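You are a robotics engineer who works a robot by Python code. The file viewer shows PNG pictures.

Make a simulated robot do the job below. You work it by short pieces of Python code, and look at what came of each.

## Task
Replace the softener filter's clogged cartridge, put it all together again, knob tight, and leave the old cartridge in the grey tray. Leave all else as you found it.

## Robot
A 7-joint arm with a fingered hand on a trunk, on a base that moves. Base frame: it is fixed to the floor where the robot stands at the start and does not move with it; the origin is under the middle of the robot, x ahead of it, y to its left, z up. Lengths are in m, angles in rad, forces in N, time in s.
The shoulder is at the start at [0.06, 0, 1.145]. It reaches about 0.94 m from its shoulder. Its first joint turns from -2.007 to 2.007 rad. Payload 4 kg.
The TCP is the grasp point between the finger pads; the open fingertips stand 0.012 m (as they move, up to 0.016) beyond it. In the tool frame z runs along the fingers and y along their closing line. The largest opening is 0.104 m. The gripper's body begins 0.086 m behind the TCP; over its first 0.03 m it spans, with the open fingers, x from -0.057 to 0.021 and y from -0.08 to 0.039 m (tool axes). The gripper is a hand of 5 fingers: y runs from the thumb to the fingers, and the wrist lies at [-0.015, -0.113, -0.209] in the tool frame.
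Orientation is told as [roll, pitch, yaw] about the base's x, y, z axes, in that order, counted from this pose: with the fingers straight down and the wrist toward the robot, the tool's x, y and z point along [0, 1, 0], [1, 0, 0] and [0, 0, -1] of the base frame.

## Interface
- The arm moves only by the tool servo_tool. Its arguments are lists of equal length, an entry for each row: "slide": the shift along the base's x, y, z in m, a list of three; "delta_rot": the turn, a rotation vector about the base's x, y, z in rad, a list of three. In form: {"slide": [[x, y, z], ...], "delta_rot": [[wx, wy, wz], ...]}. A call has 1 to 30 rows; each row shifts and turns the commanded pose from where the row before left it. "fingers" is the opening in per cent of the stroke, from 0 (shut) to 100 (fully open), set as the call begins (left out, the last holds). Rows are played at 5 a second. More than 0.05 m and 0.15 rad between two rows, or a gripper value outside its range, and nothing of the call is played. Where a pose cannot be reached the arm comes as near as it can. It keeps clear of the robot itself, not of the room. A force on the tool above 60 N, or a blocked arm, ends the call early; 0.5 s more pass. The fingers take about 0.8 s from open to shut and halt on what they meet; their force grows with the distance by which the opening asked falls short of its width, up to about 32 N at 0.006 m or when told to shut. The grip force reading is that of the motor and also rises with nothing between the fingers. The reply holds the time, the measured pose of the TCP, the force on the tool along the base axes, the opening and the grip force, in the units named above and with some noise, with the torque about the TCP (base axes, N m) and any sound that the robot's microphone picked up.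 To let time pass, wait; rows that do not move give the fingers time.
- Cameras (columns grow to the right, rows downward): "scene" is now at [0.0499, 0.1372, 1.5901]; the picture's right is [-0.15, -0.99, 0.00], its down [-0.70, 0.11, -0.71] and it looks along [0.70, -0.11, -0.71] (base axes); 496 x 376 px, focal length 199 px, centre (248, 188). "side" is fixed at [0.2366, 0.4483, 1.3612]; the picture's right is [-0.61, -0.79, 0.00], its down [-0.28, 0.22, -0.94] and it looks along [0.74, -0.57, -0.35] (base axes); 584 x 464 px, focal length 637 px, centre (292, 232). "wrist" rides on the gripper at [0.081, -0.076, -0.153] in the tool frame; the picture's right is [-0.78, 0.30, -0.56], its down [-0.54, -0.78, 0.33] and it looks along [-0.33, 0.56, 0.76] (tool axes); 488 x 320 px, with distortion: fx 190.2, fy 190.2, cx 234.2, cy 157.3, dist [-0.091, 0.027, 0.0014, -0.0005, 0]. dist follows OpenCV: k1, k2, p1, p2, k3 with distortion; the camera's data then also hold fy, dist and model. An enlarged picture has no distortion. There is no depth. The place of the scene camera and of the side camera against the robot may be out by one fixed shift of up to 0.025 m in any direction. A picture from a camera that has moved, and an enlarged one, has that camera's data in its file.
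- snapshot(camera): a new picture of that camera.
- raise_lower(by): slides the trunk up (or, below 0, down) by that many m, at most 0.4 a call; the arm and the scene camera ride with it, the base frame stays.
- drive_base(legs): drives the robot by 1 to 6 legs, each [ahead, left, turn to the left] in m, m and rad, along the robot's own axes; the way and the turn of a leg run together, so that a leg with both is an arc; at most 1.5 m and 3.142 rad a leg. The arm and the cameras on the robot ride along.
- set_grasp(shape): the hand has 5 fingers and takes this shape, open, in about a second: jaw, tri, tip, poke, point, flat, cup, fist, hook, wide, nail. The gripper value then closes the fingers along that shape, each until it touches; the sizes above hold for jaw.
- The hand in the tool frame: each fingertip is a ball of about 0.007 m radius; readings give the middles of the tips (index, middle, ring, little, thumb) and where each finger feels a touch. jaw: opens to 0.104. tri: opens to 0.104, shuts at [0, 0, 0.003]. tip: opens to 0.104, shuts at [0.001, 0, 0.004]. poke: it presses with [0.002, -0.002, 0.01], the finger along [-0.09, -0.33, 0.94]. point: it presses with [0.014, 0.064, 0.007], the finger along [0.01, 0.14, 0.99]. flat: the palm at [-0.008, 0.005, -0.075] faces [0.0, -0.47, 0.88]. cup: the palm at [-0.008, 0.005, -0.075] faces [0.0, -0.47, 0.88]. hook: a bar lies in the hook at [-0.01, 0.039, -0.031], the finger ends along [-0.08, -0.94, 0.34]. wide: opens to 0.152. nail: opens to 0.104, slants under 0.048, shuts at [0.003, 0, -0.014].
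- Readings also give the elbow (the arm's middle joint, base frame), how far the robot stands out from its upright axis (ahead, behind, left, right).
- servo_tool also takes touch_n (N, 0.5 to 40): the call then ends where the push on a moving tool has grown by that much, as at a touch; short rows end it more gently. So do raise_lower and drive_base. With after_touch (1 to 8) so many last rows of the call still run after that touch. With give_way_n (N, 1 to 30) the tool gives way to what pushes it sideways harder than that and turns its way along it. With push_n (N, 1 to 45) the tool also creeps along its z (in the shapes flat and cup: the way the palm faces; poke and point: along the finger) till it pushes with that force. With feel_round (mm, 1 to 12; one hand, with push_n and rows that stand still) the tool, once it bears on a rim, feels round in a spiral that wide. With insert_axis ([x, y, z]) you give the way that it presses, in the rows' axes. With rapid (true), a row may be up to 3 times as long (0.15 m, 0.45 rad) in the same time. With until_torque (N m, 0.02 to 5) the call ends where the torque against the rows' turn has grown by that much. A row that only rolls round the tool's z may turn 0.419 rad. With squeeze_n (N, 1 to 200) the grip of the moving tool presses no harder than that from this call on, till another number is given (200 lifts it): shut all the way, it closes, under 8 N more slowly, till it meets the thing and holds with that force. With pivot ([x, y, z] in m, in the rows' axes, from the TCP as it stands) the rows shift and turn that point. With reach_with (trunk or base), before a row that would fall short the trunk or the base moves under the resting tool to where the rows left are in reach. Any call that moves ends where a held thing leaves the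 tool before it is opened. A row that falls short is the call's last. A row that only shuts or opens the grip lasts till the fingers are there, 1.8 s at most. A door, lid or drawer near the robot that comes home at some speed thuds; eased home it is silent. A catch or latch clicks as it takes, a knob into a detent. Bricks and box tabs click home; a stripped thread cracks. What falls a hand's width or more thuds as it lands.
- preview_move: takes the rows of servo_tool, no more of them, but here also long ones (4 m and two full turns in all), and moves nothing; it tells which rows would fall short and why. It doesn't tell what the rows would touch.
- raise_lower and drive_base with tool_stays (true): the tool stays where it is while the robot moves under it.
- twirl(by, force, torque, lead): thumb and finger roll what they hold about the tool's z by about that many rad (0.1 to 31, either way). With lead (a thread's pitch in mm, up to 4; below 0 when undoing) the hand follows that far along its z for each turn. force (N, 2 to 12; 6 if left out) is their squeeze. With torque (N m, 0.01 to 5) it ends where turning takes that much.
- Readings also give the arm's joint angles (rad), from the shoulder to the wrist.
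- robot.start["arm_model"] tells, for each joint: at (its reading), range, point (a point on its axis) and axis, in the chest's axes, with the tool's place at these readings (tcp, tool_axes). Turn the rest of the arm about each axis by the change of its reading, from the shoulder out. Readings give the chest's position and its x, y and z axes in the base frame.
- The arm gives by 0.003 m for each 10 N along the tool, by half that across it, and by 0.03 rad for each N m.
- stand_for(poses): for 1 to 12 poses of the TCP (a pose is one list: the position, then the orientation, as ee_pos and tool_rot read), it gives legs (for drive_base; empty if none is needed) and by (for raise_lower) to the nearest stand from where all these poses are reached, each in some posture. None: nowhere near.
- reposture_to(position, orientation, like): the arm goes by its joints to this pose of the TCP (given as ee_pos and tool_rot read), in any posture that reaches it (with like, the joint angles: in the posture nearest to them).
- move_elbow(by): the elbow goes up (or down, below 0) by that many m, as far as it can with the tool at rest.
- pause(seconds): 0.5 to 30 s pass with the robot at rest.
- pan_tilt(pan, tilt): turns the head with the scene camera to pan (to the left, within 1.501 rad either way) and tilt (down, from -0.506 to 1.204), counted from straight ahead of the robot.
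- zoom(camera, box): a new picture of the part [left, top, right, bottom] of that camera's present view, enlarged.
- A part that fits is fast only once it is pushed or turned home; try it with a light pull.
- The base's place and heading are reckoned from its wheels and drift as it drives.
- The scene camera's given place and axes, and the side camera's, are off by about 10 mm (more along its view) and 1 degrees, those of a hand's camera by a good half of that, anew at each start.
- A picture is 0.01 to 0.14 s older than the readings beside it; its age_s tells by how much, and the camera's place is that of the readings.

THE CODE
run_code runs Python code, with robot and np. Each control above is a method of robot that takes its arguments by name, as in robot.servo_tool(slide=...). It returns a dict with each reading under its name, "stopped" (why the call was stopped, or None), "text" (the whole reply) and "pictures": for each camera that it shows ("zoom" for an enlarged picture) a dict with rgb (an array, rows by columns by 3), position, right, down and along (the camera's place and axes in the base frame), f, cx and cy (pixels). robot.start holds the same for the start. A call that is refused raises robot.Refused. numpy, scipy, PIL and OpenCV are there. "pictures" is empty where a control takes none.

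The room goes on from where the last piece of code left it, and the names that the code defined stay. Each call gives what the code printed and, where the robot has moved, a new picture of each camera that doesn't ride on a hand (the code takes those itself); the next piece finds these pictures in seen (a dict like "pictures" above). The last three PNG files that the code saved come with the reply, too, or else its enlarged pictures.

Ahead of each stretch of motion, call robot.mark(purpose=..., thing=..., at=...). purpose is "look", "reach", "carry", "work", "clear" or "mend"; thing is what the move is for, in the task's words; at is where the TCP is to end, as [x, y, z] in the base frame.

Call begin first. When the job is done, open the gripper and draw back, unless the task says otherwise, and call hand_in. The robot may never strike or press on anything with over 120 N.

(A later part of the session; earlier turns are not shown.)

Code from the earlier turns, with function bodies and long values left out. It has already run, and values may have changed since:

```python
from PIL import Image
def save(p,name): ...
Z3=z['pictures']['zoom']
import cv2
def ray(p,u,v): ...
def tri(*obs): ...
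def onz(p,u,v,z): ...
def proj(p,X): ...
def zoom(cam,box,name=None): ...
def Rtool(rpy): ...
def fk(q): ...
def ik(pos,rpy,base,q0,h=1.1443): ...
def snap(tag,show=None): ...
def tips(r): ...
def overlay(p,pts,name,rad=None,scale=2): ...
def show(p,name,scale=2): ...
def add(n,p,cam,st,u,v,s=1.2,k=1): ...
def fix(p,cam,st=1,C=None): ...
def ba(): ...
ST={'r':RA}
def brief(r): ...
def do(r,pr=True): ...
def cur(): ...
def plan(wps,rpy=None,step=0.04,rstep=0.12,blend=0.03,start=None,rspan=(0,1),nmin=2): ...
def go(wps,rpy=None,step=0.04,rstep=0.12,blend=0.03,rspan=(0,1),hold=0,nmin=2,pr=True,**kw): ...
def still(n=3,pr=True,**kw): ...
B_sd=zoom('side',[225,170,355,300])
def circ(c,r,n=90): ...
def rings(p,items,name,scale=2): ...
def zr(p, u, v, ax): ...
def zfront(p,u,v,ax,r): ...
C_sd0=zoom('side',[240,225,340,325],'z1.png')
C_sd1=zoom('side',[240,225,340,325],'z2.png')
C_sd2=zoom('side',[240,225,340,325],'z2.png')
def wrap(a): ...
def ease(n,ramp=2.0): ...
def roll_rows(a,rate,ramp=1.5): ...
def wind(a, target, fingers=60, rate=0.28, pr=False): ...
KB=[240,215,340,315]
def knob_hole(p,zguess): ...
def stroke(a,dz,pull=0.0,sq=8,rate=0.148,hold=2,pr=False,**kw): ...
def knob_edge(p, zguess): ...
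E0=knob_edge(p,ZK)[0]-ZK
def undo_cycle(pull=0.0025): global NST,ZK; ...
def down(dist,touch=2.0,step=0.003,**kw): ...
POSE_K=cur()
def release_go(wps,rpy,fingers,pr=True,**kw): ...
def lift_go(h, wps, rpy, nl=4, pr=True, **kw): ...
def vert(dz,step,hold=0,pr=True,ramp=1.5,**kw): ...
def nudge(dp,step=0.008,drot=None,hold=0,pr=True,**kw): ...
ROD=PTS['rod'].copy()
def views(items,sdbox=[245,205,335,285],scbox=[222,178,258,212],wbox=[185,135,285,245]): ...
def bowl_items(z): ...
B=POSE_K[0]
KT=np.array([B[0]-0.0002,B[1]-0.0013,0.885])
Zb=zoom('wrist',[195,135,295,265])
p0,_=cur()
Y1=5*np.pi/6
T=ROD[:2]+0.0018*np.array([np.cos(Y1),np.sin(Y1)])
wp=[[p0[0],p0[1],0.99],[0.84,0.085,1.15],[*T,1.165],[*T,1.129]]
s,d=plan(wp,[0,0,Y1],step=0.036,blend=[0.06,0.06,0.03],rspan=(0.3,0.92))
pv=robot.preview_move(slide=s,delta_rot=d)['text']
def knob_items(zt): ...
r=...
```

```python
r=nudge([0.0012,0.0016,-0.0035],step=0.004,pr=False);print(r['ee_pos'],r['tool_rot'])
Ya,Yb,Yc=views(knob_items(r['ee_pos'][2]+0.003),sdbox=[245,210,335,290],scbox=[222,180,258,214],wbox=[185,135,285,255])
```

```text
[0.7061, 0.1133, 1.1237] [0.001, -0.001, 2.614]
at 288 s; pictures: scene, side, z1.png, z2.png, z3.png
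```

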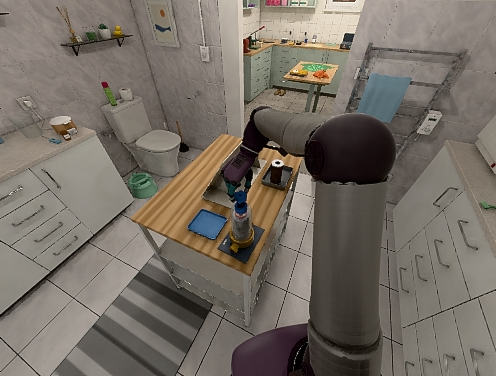

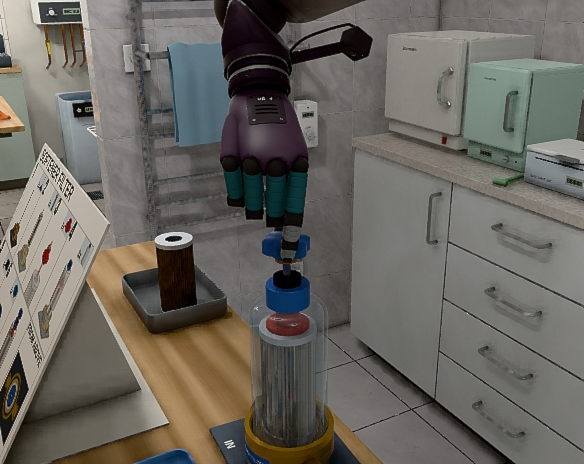

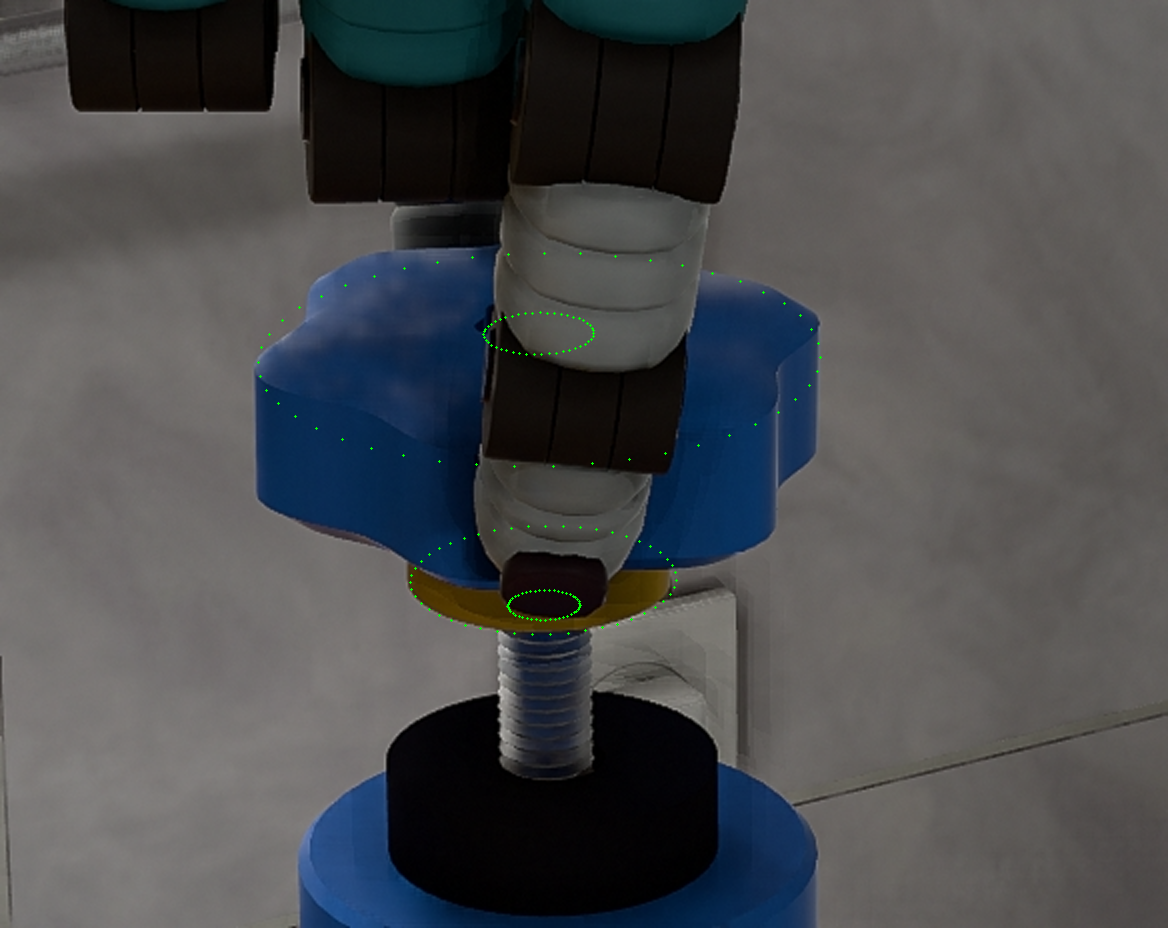

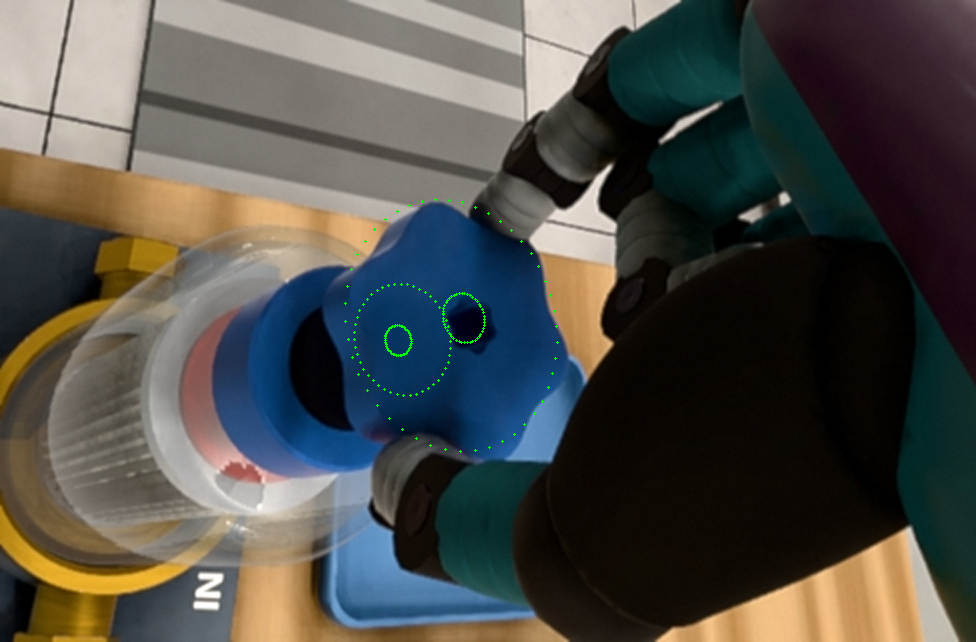

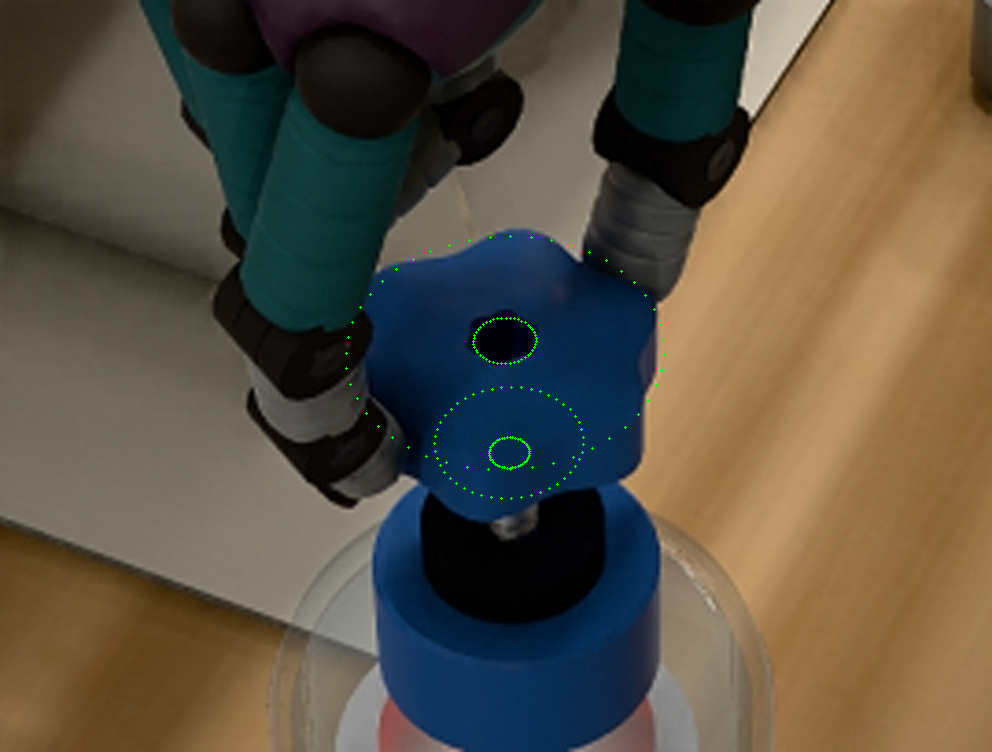

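```python
s=[[0,-0.0004,-0.001]]+[[0,0,-0.0016]]*9
r=do(robot.servo_tool(slide=s,delta_rot=[[0,0,0]]*len(s),touch_n=3))
p=zoom('side',KB);print('knob top by edge',knob_edge(p,1.1165)[0]-E0)
Ya,Yb,Yc=views(knob_items(1.1162),sdbox=[245,220,335,300],scbox=[222,183,258,217],wbox=[185,135,285,255])
```

```text
stopped: stopped in row 10: the force on the tool changed by as much as was asked; the commanded pose now lies on the row's line, as far along as the tool got
clock: 290.7
ee_pos: [0.7038, 0.114, 1.112]
tool_rot: [0.001, -0.001, 2.614]
wrist_force: [-0.4, -0.3, 0.6]
torque: [0.0, 0.01, -0.01]
opening: 0.0381
grip_force: 9.6
fingertips: [[0.0007, 0.0243, 0.0037], [-0.009, -0.0016, -0.0575], [-0.025, -0.0047, -0.0664], [-0.037, -0.0055, -0.0713], [0.0001, -0.0285, 0.0031]]
touch: [[0.0007, 0.0211, 0.0031], -, -, -, [-0.0002, -0.0244, 0.0031]]
joint angles: [0.023, 0.583, 0.117, 1.335, 0.478, 1.588, -2.197]
joints allow a turn about the tool's z of: [1.745, -1.396]
stopped in row 10: the force on the tool changed by as much as was asked; the commanded pose now lies on the row's line, as far along as the tool got
knob top by edge 1.1154251982893248
at 291 s; pictures: scene, side, z1.png, z2.png, z3.png
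```

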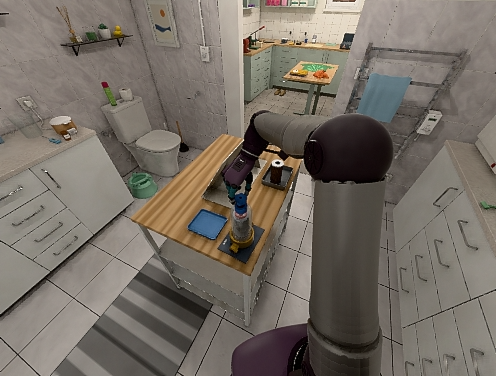

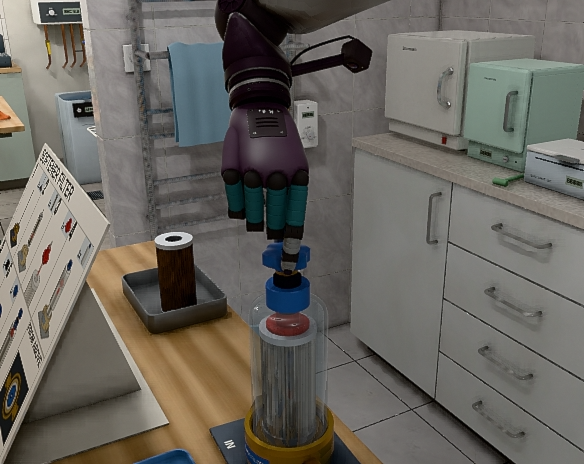

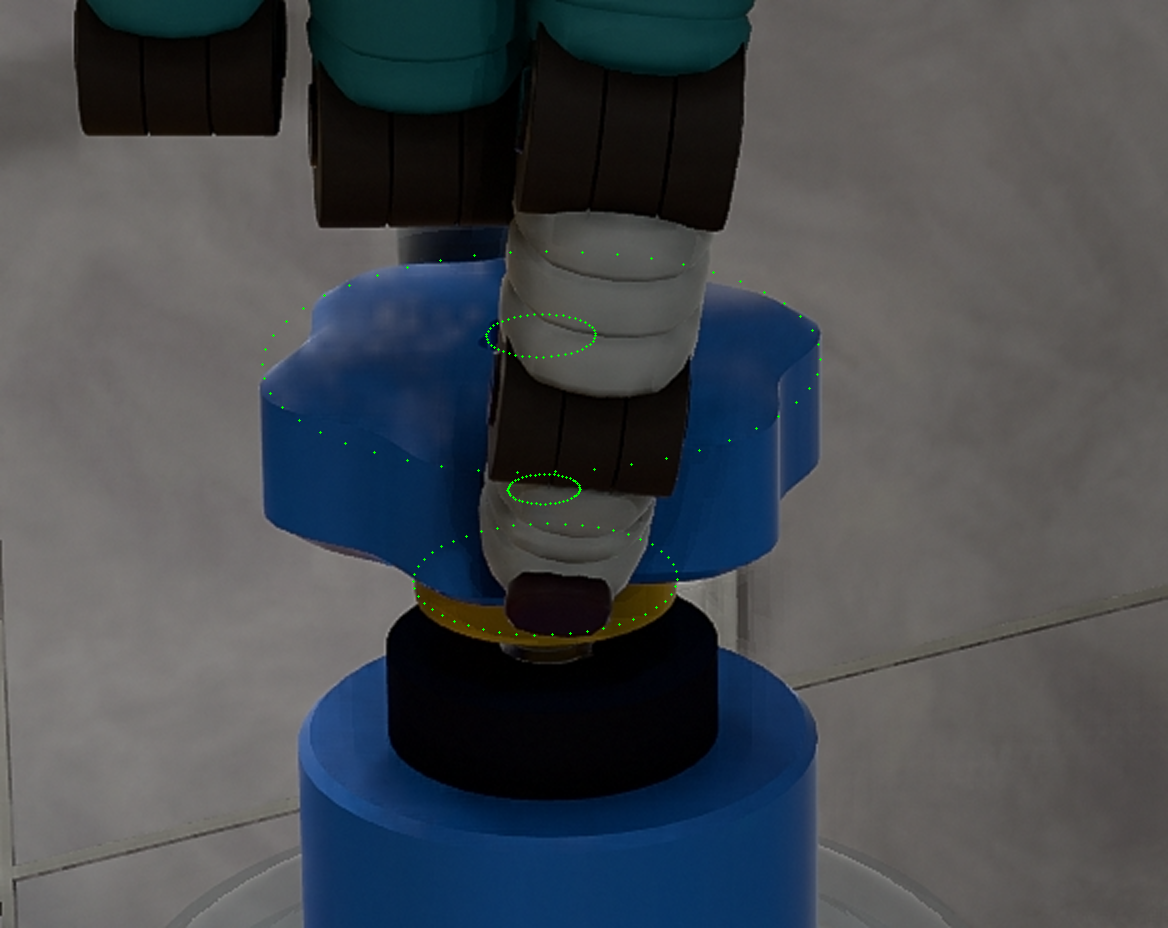

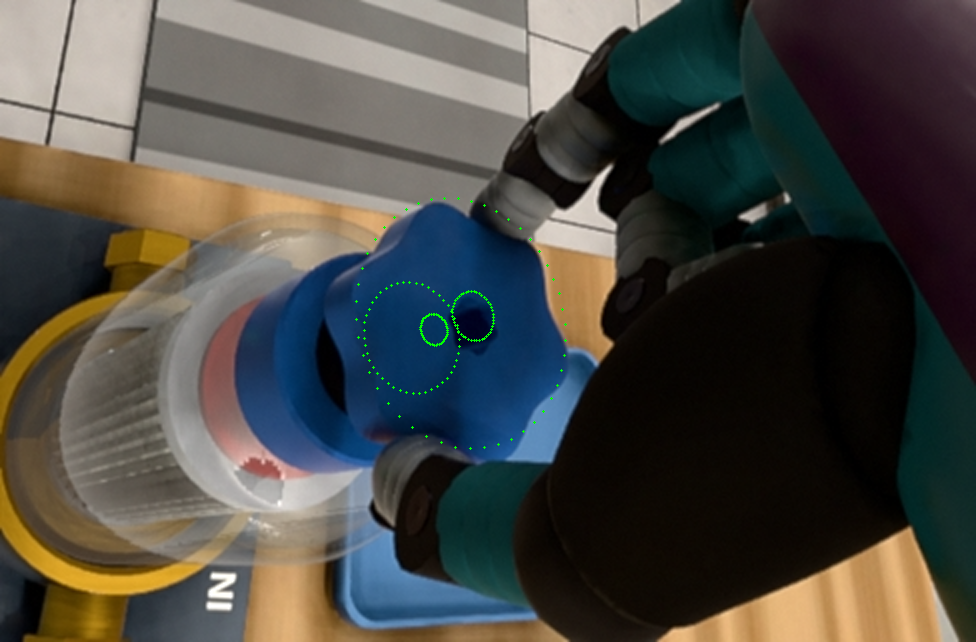

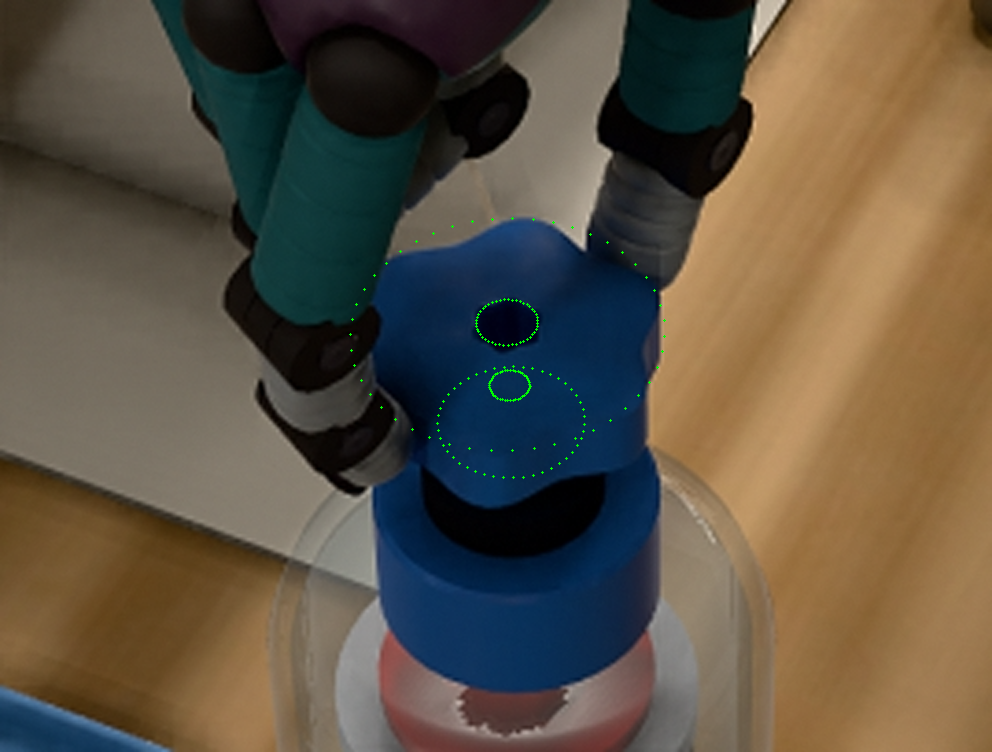

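```python
robot.mark(purpose='work',thing='knob',at=[ROD[0],ROD[1],1.107])
def tstroke(a,dz,sq=10,close=True,rate=0.148,hold=2,pr=False,push=0.0,**kw):
    rr=roll_rows(a,rate);n=len(rr)
    s=[[0,0,float(dz*x/a)-(push/2 if i<2 else 0)] for i,x in enumerate(rr)]+[[0,0,0]]*hold
    d=[[0,0,float(x)] for x in rr]+[[0,0,0]]*hold
    if close: s=[[0,0,0]]+s;d=[[0,0,0]]+d
    return do(robot.servo_tool(slide=s,delta_rot=d,fingers=0,squeeze_n=sq,**kw),pr)
yaw=cur()[1][2]
r=tstroke(-2*np.pi/3,-0.00042,close=False,push=0.0007,pivot=[-0.0018*np.cos(yaw),-0.0018*np.sin(yaw),0],until_torque=0.35,pr=True)
p=zoom('side',KB,'z1.png');print(knob_hole(p,1.1155))
```

```text
stopped: None
clock: 294.5
ee_pos: [0.7073, 0.1116, 1.1111]
tool_rot: [0.004, -0.005, 0.52]
wrist_force: [-0.6, -4.2, -1.3]
mean force: [-0.21, -4.12, -1.61]
torque: [-0.03, 0.02, 0.04]
opening: 0.0374
grip_force: 10.4
fingertips: [[-0.0012, 0.0239, 0.0034], [-0.009, -0.0016, -0.0575], [-0.025, -0.0047, -0.0664], [-0.037, -0.0055, -0.0713], [0.0002, -0.0294, 0.0027]]
touch: [[0.0002, 0.0202, 0.0039], -, -, -, [-0.0006, -0.0246, 0.0032]]
joint angles: [-0.503, 0.119, -0.281, 1.981, -0.11, 0.401, 0.218]
joints allow a turn about the tool's z of: [0.0, 0.0]
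(np.float64(1.115727328675788), np.float64(2.398487135858157e-05), np.int32(696))
at 295 s; pictures: scene, side, z1.png
```

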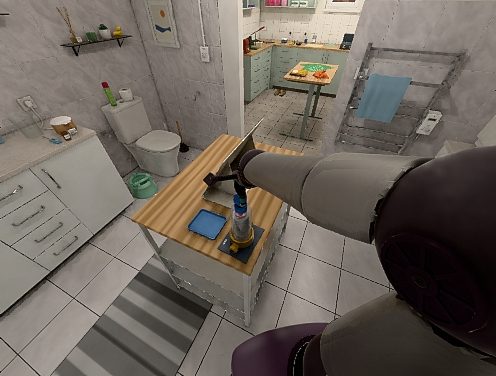

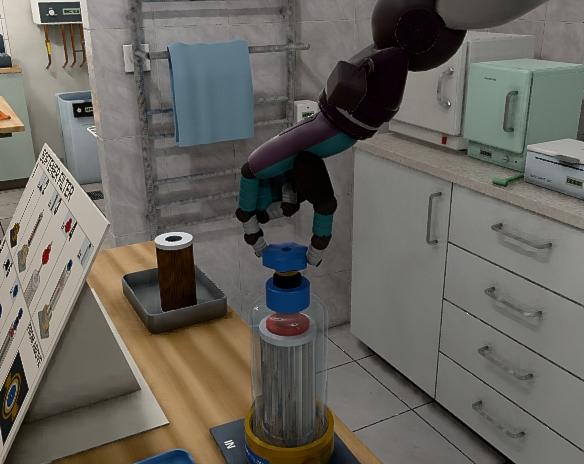

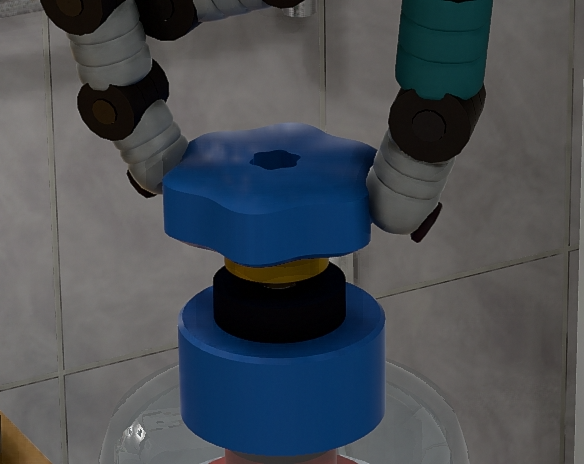

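```python
ZK=1.11573;NT=1
def tight_cycle(a=-2*np.pi/3,sq=9,ut=0.25):
    global ZK,NT
    r=wind(Y1-cur()[1][2],[0.7048,0.1118,ZK-0.0048],fingers=56)
    pw=r['ee_pos'];fw=r['wrist_force']
    r=tstroke(a,0.00042*a/(2*np.pi/3),sq=sq,until_torque=ut);NT+=1
    p=zoom('side',KB,'z1.png');z,off,ar=knob_hole(p,ZK-0.0004)
    print(NT,'top %.5f sank %.2f mm off %.4f'%(z,(ZK-z)*1e3,off),pw,r['ee_pos'],r['tool_rot'][2],r.get('mean force'),r['torque'],r['opening'],r['stopped'],[l for l in r['text'].split('\n') if 'sound' in l or 'heard' in l])
    ok=r['stopped'] is None and abs(ZK-z-0.00042)<0.00015
    ZK=z;return ok
for i in range(5):
    if not tight_cycle(): break
```

```text
2 top 1.11530 sank 0.43 mm off 0.0001 [0.7062, 0.1123, 1.1131] [0.7062, 0.1119, 1.1127] 0.523 [1.77, -4.75, 0.2] [-0.01, 0.03, 0.08] 0.0381 None []
3 top 1.11489 sank 0.41 mm off 0.0001 [0.7056, 0.1134, 1.1109] [0.7053, 0.1126, 1.1096] 0.521 [3.82, -3.07, 0.34] [-0.01, -0.03, 0.03] 0.0377 None []
4 top 1.11450 sank 0.39 mm off 0.0000 [0.7019, 0.1131, 1.1105] [0.7057, 0.1129, 1.1111] 0.528 [3.62, -0.32, 0.21] [0.02, -0.03, 0.05] 0.0375 None []
5 top 1.11409 sank 0.41 mm off 0.0000 [0.7033, 0.111, 1.1103] [0.7038, 0.1123, 1.109] 0.525 [3.71, 2.66, -0.13] [0.01, -0.04, -0.01] 0.0371 None []
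6 top 1.11367 sank 0.42 mm off 0.0000 [0.7032, 0.1108, 1.1103] [0.7045, 0.112, 1.1086] 0.529 [3.02, 3.78, 0.02] [0.01, -0.02, 0.05] 0.0365 None []
at 339 s; pictures: scene, side, z1.png
```

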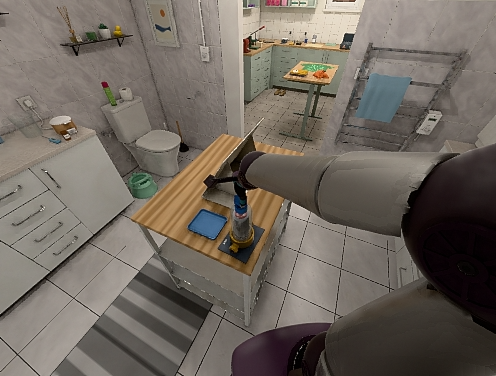

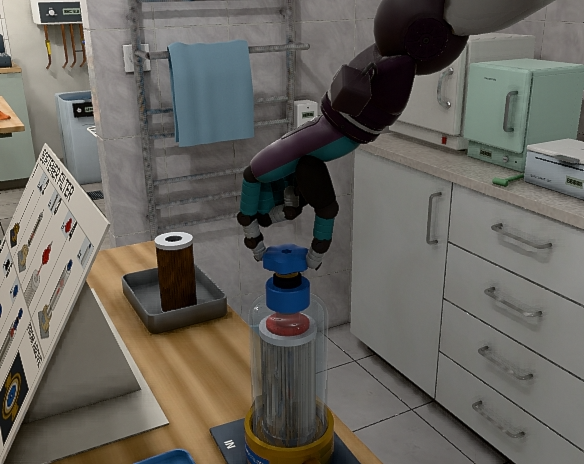

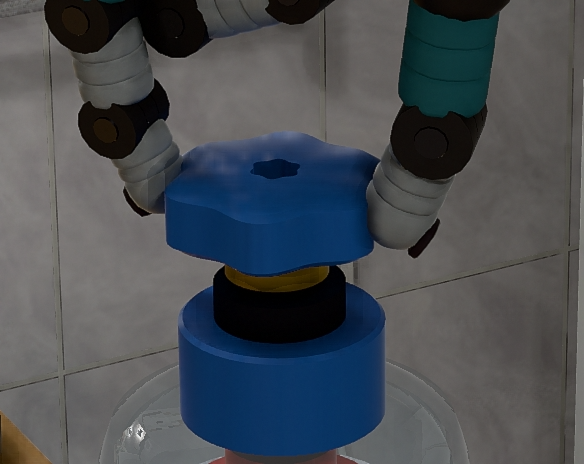

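```python
def tight_cycle(a=-2*np.pi/3,sq=9,ut=0.25,rate=0.148,y1=None):
    global ZK,NT
    y1=Y1 if y1 is None else y1
    e=np.array([np.cos(y1),np.sin(y1),0])*0.0015
    r=wind(y1-cur()[1][2],np.array([0.7052,0.1118,ZK-0.0048])+e,fingers=56)
    pw=r['ee_pos']
    r=tstroke(a,0.00042*a/(2*np.pi/3),sq=sq,until_torque=ut,rate=rate,pivot=(-e).tolist());NT+=1
    p=zoom('side',KB,'z1.png');z,off,ar=knob_hole(p,ZK-0.0004)
    print(NT,'top %.5f sank %.2f mm off %.4f'%(z,(ZK-z)*1e3,off),pw,r['ee_pos'],r['tool_rot'][2],r.get('mean force'),r['torque'],r['opening'],r['stopped'],[l for l in r['text'].split('\n') if 'sound' in l or 'heard' in l])
    ok=r['stopped'] is None and abs(ZK-z-0.00042)<0.00015
    ZK=z;return ok
for i in range(5):
    if not tight_cycle(): break
```

```text
7 top 1.11325 sank 0.42 mm off 0.0000 [0.7033, 0.1107, 1.1103] [0.7059, 0.1116, 1.1091] 0.517 [0.42, 1.82, -0.06] [0.05, -0.01, 0.06] 0.0374 None []
8 top 1.11283 sank 0.42 mm off 0.0000 [0.704, 0.1125, 1.1096] [0.7072, 0.1119, 1.1085] 0.526 [0.99, -0.43, -0.2] [0.04, 0.02, 0.04] 0.0394 None []
9 top 1.11243 sank 0.40 mm off 0.0000 [0.7028, 0.1123, 1.1089] [0.707, 0.1125, 1.1086] 0.522 [2.23, -0.81, -0.35] [-0.01, -0.03, 0.03] 0.0387 None []
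10 top 1.11202 sank 0.41 mm off 0.0001 [0.7026, 0.1124, 1.1077] [0.7061, 0.1135, 1.107] 0.519 [5.55, 0.76, -0.02] [0.01, -0.07, 0.03] 0.0356 None []
11 top 1.11161 sank 0.41 mm off 0.0001 [0.7024, 0.1128, 1.1084] [0.706, 0.114, 1.1077] 0.527 [4.78, 0.64, 0.1] [0.01, -0.05, 0.04] 0.0365 None []
at 384 s; pictures: scene, side, z1.png
```

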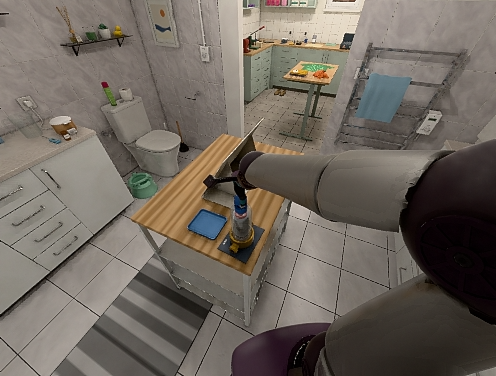

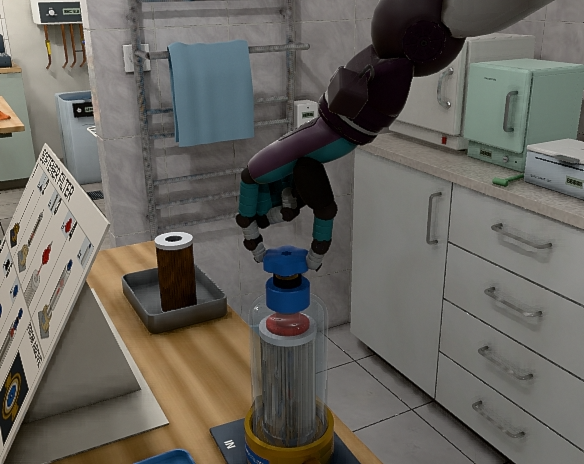

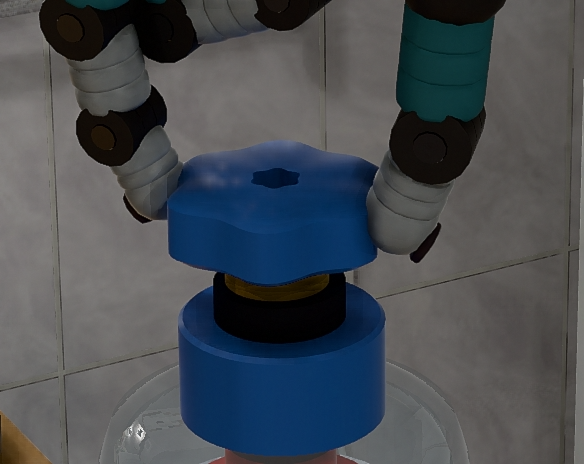

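```python
y1=3.25
e=np.array([np.cos(y1),np.sin(y1),0])*0.0015
r=wind(y1-cur()[1][2],np.array([0.7055,0.1118,ZK-0.0048])+e,fingers=56);print(r['ee_pos'],r['tool_rot'],r['joint angles'],r['stopped'])
rr=[0.06,0.13]+[0.148]*10+[0.12,0.1]+[0.07]*12
s=[[0,0,0]]+[[0,0,-0.0002*x] for x in rr];d=[[0,0,0]]+[[0,0,-x] for x in rr]
print(sum(rr),len(s))
r=do(robot.servo_tool(slide=s,delta_rot=d,fingers=0,squeeze_n=20,until_torque=0.25,pivot=(-e).tolist()))
p=zoom('side',KB,'z1.png');print(knob_hole(p,1.1112));zoom('wrist',[195,135,295,265],'z2.png')
```

```text
[0.7025, 0.1108, 1.1075] [-0.002, -0.001, -3.027] [0.342, 0.888, 0.986, 1.169, -0.223, 1.847, -2.262] None
2.73 27
stopped: None
clock: 397.4
ee_pos: [0.706, 0.1139, 1.1077]
tool_rot: [0.005, -0.003, 0.531]
wrist_force: [0.0, 5.3, 0.5]
torque: [0.04, 0.01, 0.25]
opening: 0.0347
grip_force: 19.8
fingertips: [[-0.001, 0.0252, 0.0046], [-0.0082, -0.0019, -0.0583], [-0.0246, -0.0051, -0.0649], [-0.0371, -0.0043, -0.0714], [-0.0019, -0.0281, 0.0025]]
touch: [[-0.0012, 0.021, 0.0042], -, -, -, [-0.0018, -0.0229, 0.0034]]
joint angles: [0.101, 0.122, 0.363, 1.995, -0.302, 0.4, 0.374]
joints allow a turn about the tool's z of: [0.0, 0.0]
(np.float64(1.1111616225578715), np.float64(5.7905119749097827e-05), np.int32(717))
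at 397 s; pictures: scene, side, z1.png, z2.png
```

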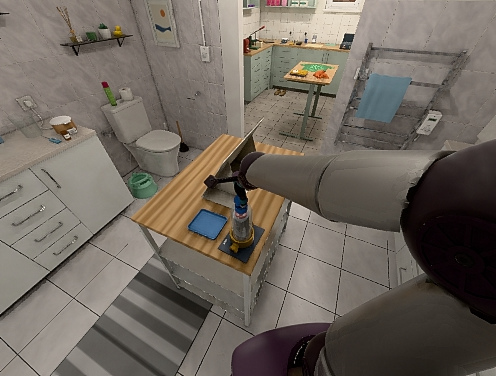

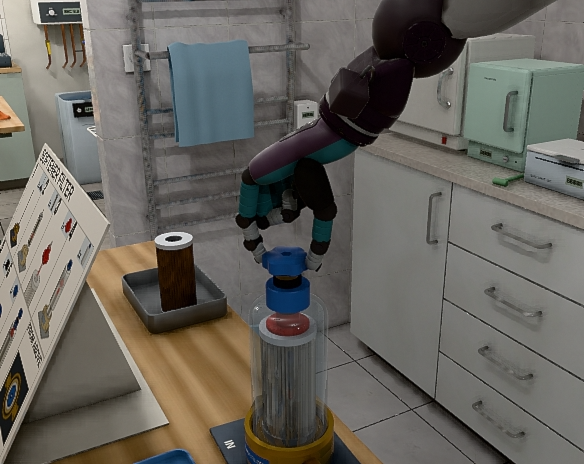

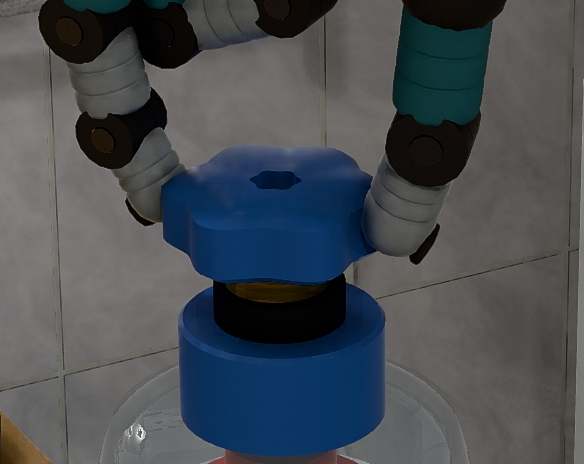

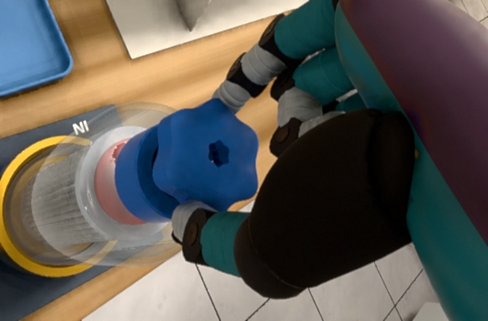

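```python
def snug(a,ut,sq=28,step=0.04):
    n=int(np.ceil(a/step));yaw=cur()[1][2];e=np.array([np.cos(yaw),np.sin(yaw),0])*0.0015
    s=[[0,0,0]]*n+[[0,0,0]]*2;d=[[0,0,-a/n]]*n+[[0,0,0]]*2
    r=do(robot.servo_tool(slide=s,delta_rot=d,fingers=0,squeeze_n=sq,until_torque=ut,pivot=(-e).tolist()))
    p=zoom('side',KB,'z1.png');print(knob_hole(p,1.1112));zoom('wrist',[195,135,295,265],'z2.png')
    return r
r=snug(0.24,0.25)
```

```text
stopped: None
clock: 399.6
ee_pos: [0.7058, 0.1121, 1.1068]
tool_rot: [0.005, -0.005, 0.29]
wrist_force: [3.1, 2.9, -0.1]
mean force: [1.19, 4.26, 0.01]
torque: [0.0, -0.05, 0.26]
opening: 0.0327
grip_force: 27.7
fingertips: [[-0.0001, 0.0254, 0.0041], [-0.0082, -0.0019, -0.0583], [-0.0246, -0.0051, -0.0649], [-0.0371, -0.0043, -0.0714], [-0.001, -0.0275, 0.0027]]
touch: [[0.0015, 0.0203, 0.004], -, -, -, [-0.0011, -0.0239, 0.003]]
joint angles: [-0.066, 0.129, 0.267, 1.983, -0.628, 0.513, 0.92]
joints allow a turn about the tool's z of: [2.793, -0.175]
(np.float64(1.1111655636095006), np.float64(0.00017529586763344408), np.int32(699))
at 400 s; pictures: scene, side, z1.png, z2.png
```

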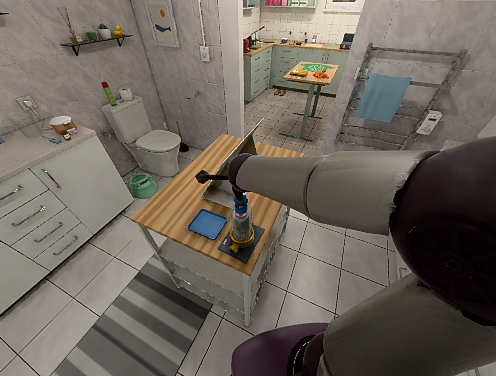

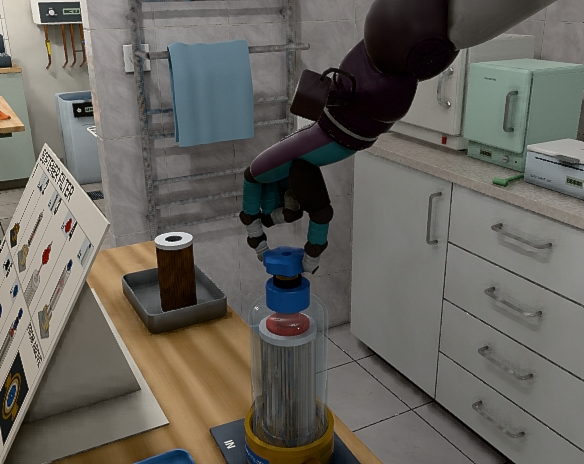

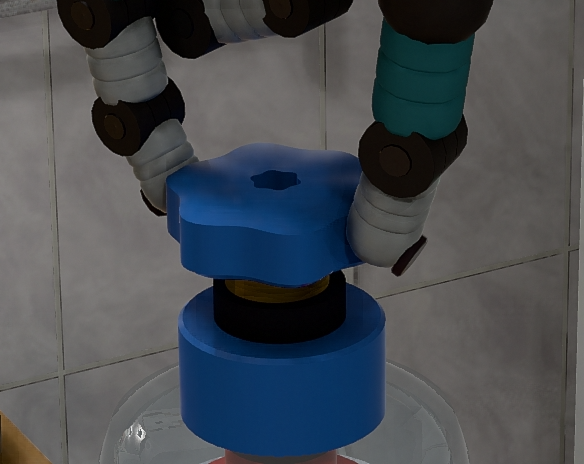

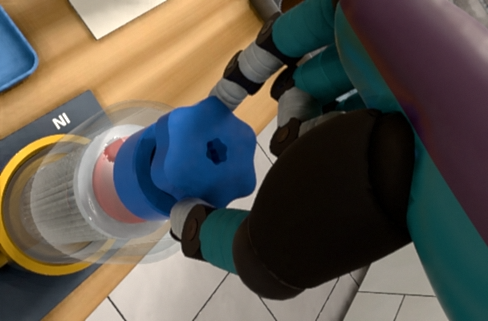

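```python
y1=cur()[1][2]+2*np.pi/3-0.25
y1=cur()[1][2]+np.pi/3
e=np.array([np.cos(y1),np.sin(y1),0])*0.0015
r=wind(y1-cur()[1][2],np.array([0.7049,0.1112,1.1066])+e,fingers=56);print(r['ee_pos'],r['tool_rot'],r['stopped'])
p=zoom('side',KB,'z3.png')
n=14;s=[[0,0,0]]*(n+1);d=[[0,0,0]]+[[0,0,-0.05]]*n
r=do(robot.servo_tool(slide=s,delta_rot=d,fingers=0,squeeze_n=28,until_torque=0.45,pivot=(-e).tolist()))
p=zoom('side',KB,'z1.png');print(knob_hole(p,1.1112));zoom('wrist',[195,135,295,265],'z2.png')
```

```text
[0.7047, 0.1111, 1.1073] [-0.001, 0.001, 1.33] None
stopped: stopped in row 14: the torque grew by the amount asked; the commanded pose is now the measured one
clock: 407.9
ee_pos: [0.7051, 0.111, 1.1068]
tool_rot: [-0.002, 0.005, 0.764]
wrist_force: [-0.5, -0.6, 0.7]
torque: [0.0, 0.0, 0.35]
opening: 0.0336
grip_force: 28.0
fingertips: [[0.0007, 0.0264, 0.0034], [-0.0093, -0.0015, -0.0581], [-0.0246, -0.0052, -0.0661], [-0.0368, -0.0043, -0.0711], [-0.0004, -0.0274, 0.0036]]
touch: [[-0.0001, 0.0222, 0.0044], -, -, -, [0.0, -0.0235, 0.003]]
joint angles: [0.349, 0.152, 0.559, 1.976, 0.045, 0.401, -0.208]
joints allow a turn about the tool's z of: [0.0, -3.316]
stopped in row 14: the torque grew by the amount asked; the commanded pose is now the measured one
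(np.float64(1.1111136822296683), np.float64(9.337619109279844e-05), np.int32(702))
at 408 s; pictures: scene, side, z3.png, z1.png, z2.png
```

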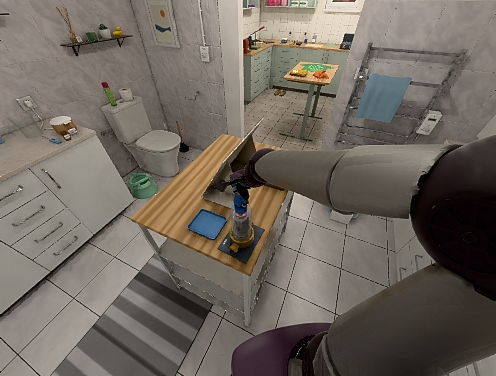

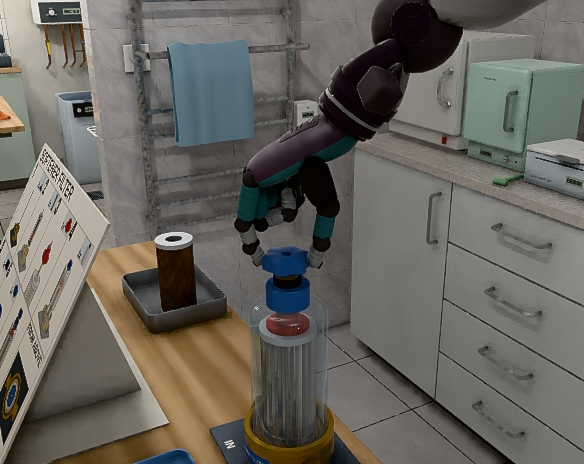

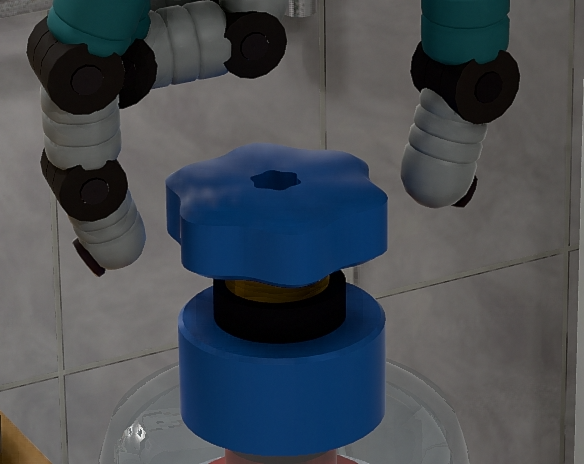

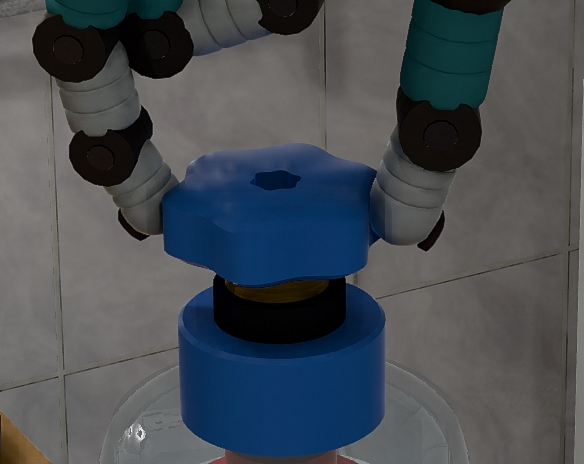

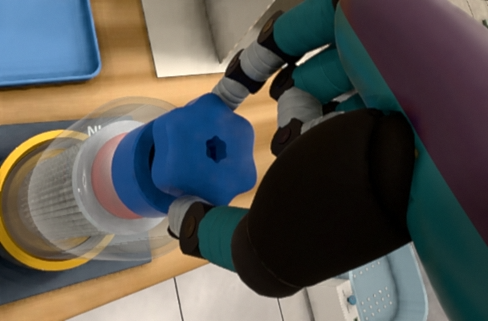

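```python
for nm,p,zg in [('start',C_sd0,1.111),('after 6.283',C_sd1,1.1124),('after 16.406',C_sd2,1.1144),('Z3 start',Z3,1.111),('B start',B_sd,1.111)]:
    try: print(nm,knob_hole(p,zg))
    except Exception as ex: print(nm,ex)
pn=zoom('side',[240,225,340,325]);print('now',knob_hole(pn,1.111))
im=np.hstack([C_sd0['rgb'][60:420,120:440],C_sd1['rgb'][60:420,120:440],pn['rgb'][60:420,120:440]])
Image.fromarray(cv2.resize(im,None,fx=1.6,fy=1.6,interpolation=cv2.INTER_CUBIC)).save('z1.png')
print(ST['r']['text'])
```

```text
start (np.float64(1.1111746914426217), np.float64(0.0001218929378564075), np.int32(714))
after 6.283 (np.float64(1.1124074790584608), np.float64(0.00010731680285385888), np.int32(709))
after 16.406 (np.float64(1.1143946625529917), np.float64(0.00011000019482456389), np.int32(672))
Z3 start (np.float64(1.1111824188947406), np.float64(0.00019910511239573143), np.int32(588))
B start (np.float64(1.111168256140662), np.float64(0.00014947047311735247), np.int32(425))
now (np.float64(1.111121204764115), np.float64(7.464671930752505e-05), np.int32(700))
clock: 407.9
ee_pos: [0.7051, 0.111, 1.1068]
tool_rot: [-0.002, 0.005, 0.764]
wrist_force: [-0.5, -0.6, 0.7]
torque: [0.0, 0.0, 0.35]
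opening: 0.0336
grip_force: 28.0
shape: tip
fingertips: [[0.0007, 0.0264, 0.0034], [-0.0093, -0.0015, -0.0581], [-0.0246, -0.0052, -0.0661], [-0.0368, -0.0043, -0.0711], [-0.0004, -0.0274, 0.0036]]
touch: [[-0.0001, 0.0222, 0.0044], -, -, -, [0.0, -0.0235, 0.003]]
joint angles: [0.349, 0.152, 0.559, 1.976, 0.045, 0.401, -0.208]
elbow: [0.3952, -0.1665, 1.4937]
joints allow a turn about the tool's z of: [0.0, -3.316]
trunk travel left (down, up): [-0.729, 0.261]
robot x, y, heading: [0.2871, -0.1906, 0.415]
stands out: [0.552, 0.276, 0.276, 0.276]
chest position: [0.2877, -0.1913, 1.1486]
chest axes: [[0.9158, 0.4017, -0.0009], [-0.4017, 0.9158, -0.0007], [0.0006, 0.001, 1.0]]
head pan, tilt: [-0.15, 0.782]
stopped in row 14: the torque grew by the amount asked; the commanded pose is now the measured one
at 408 s; pictures: z1.png
```

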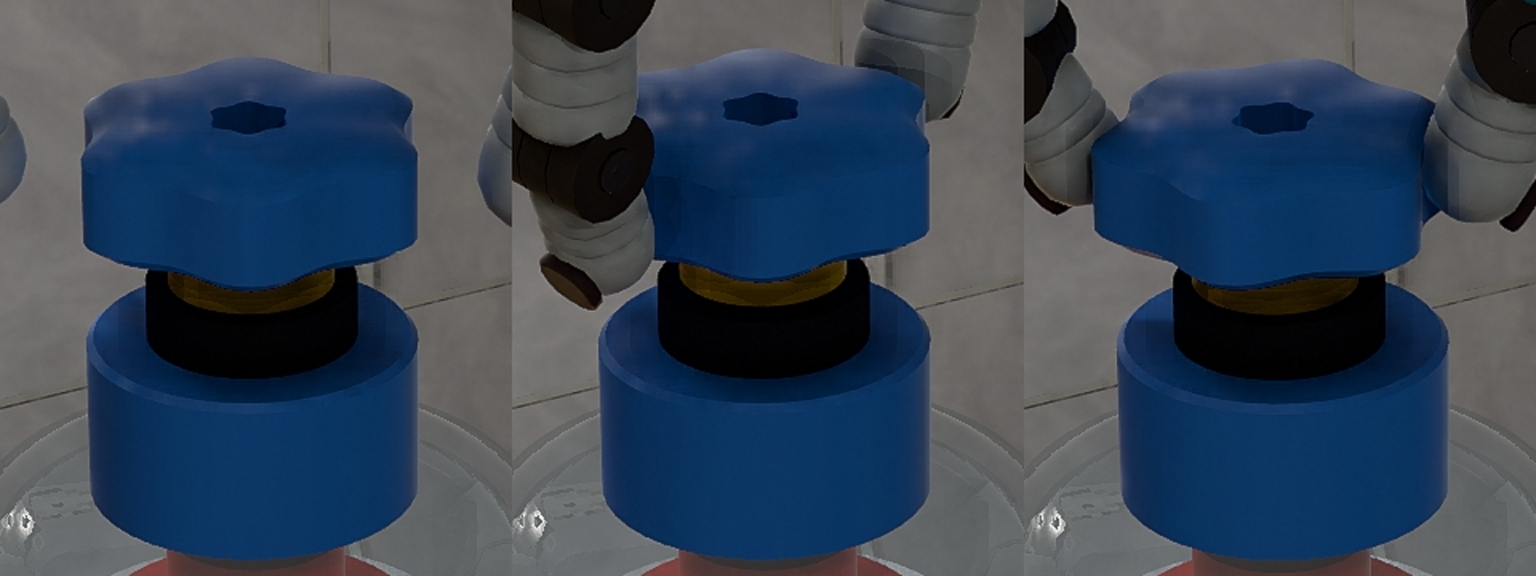

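```python
r=snug(0.5,0.3,sq=32,step=0.04)
```

```text
stopped: None
clock: 413.0
ee_pos: [0.7048, 0.1127, 1.1065]
tool_rot: [-0.002, 0.007, 0.274]
wrist_force: [-4.4, 1.2, 0.2]
mean force: [-3.15, 2.79, 0.14]
torque: [0.03, 0.04, 0.6]
opening: 0.0323
grip_force: 32.2
fingertips: [[-0.0012, 0.026, 0.0044], [-0.0093, -0.0015, -0.0581], [-0.0246, -0.0052, -0.0661], [-0.0368, -0.0043, -0.0711], [-0.0027, -0.0275, 0.0028]]
touch: [[-0.001, 0.0217, 0.0045], -, -, -, [-0.0016, -0.0231, 0.0036]]
joint angles: [-0.052, 0.138, 0.29, 1.974, -0.644, 0.534, 0.942]
joints allow a turn about the tool's z of: [2.793, -0.175]
(np.float64(1.1110883028979435), np.float64(9.245225095842725e-05), np.int32(715))
at 413 s; pictures: scene, side, z1.png, z2.png
```

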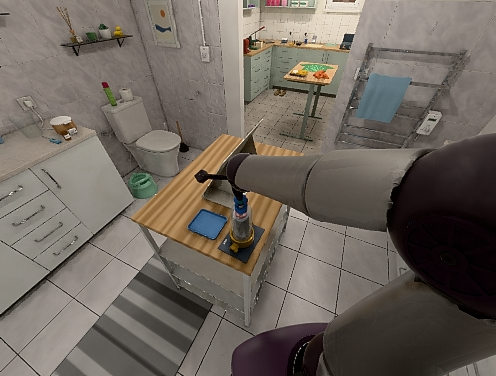

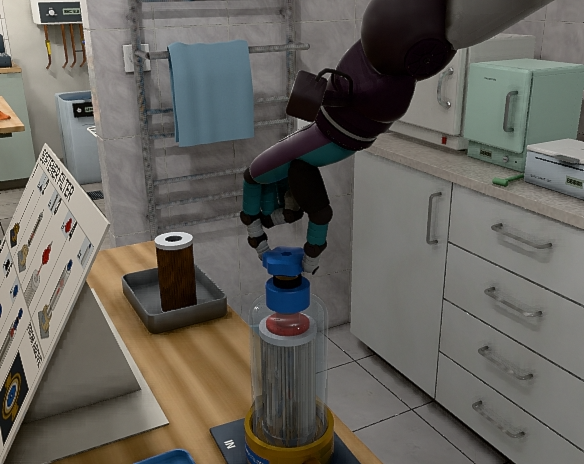

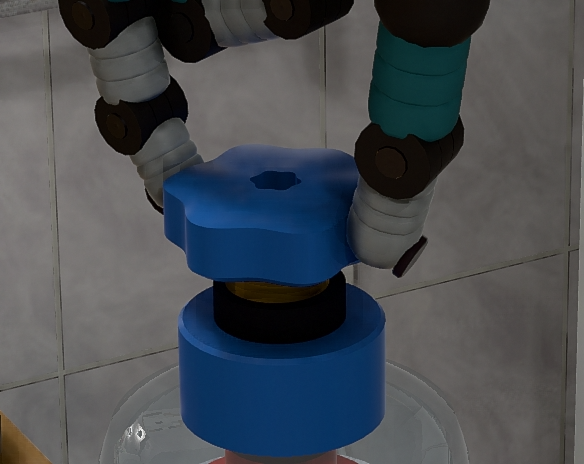

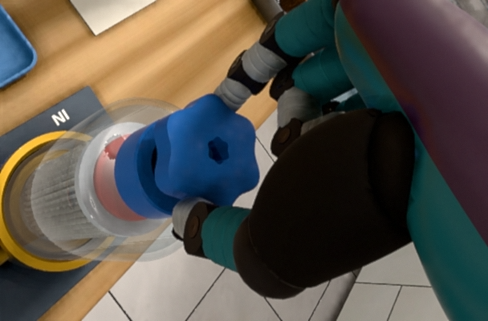

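```python
p0,_=cur()
robot.mark(purpose='clear',thing='knob',at=[0.72,-0.05,1.21])
r=release_go([[p0[0],p0[1],1.19],[0.72,-0.05,1.21]],[0,0,0.55],100,step=0.035,blend=[0.04],rspan=(0.3,1.0))
pn=zoom('side',[240,225,340,325]);print('now',knob_hole(pn,1.111))
a=zoom('side',[90,200,370,464]);show(a,'z1.png')
b=zoom('scene',[180,140,305,265]);show(b,'z2.png')
c=zoom('side',[240,240,340,350]);Image.fromarray(np.hstack([Z3['rgb'],c['rgb']])).save('z3.png')
```

```text
stopped: None
clock: 421.6
ee_pos: [0.7233, -0.0526, 1.2104]
tool_rot: [-0.003, -0.001, 0.532]
wrist_force: [-0.2, -0.3, 0.1]
torque: [0.01, 0.01, 0.0]
opening: 0.0926
grip_force: 0.1
fingertips: [[0.0, 0.0582, 0.0017], [-0.0091, -0.0034, -0.0467], [-0.025, -0.0066, -0.0552], [-0.0367, -0.0086, -0.0618], [-0.0005, -0.0604, 0.0006]]
joint angles: [0.119, -0.143, -0.127, 1.929, 0.291, 0.764, -0.522]
joints allow a turn about the tool's z of: [2.793, -2.269]
now (np.float64(1.1110393733187593), np.float64(0.000116636841023372), np.int32(710))
at 424 s; pictures: scene, side, z1.png, z2.png, z3.png
```

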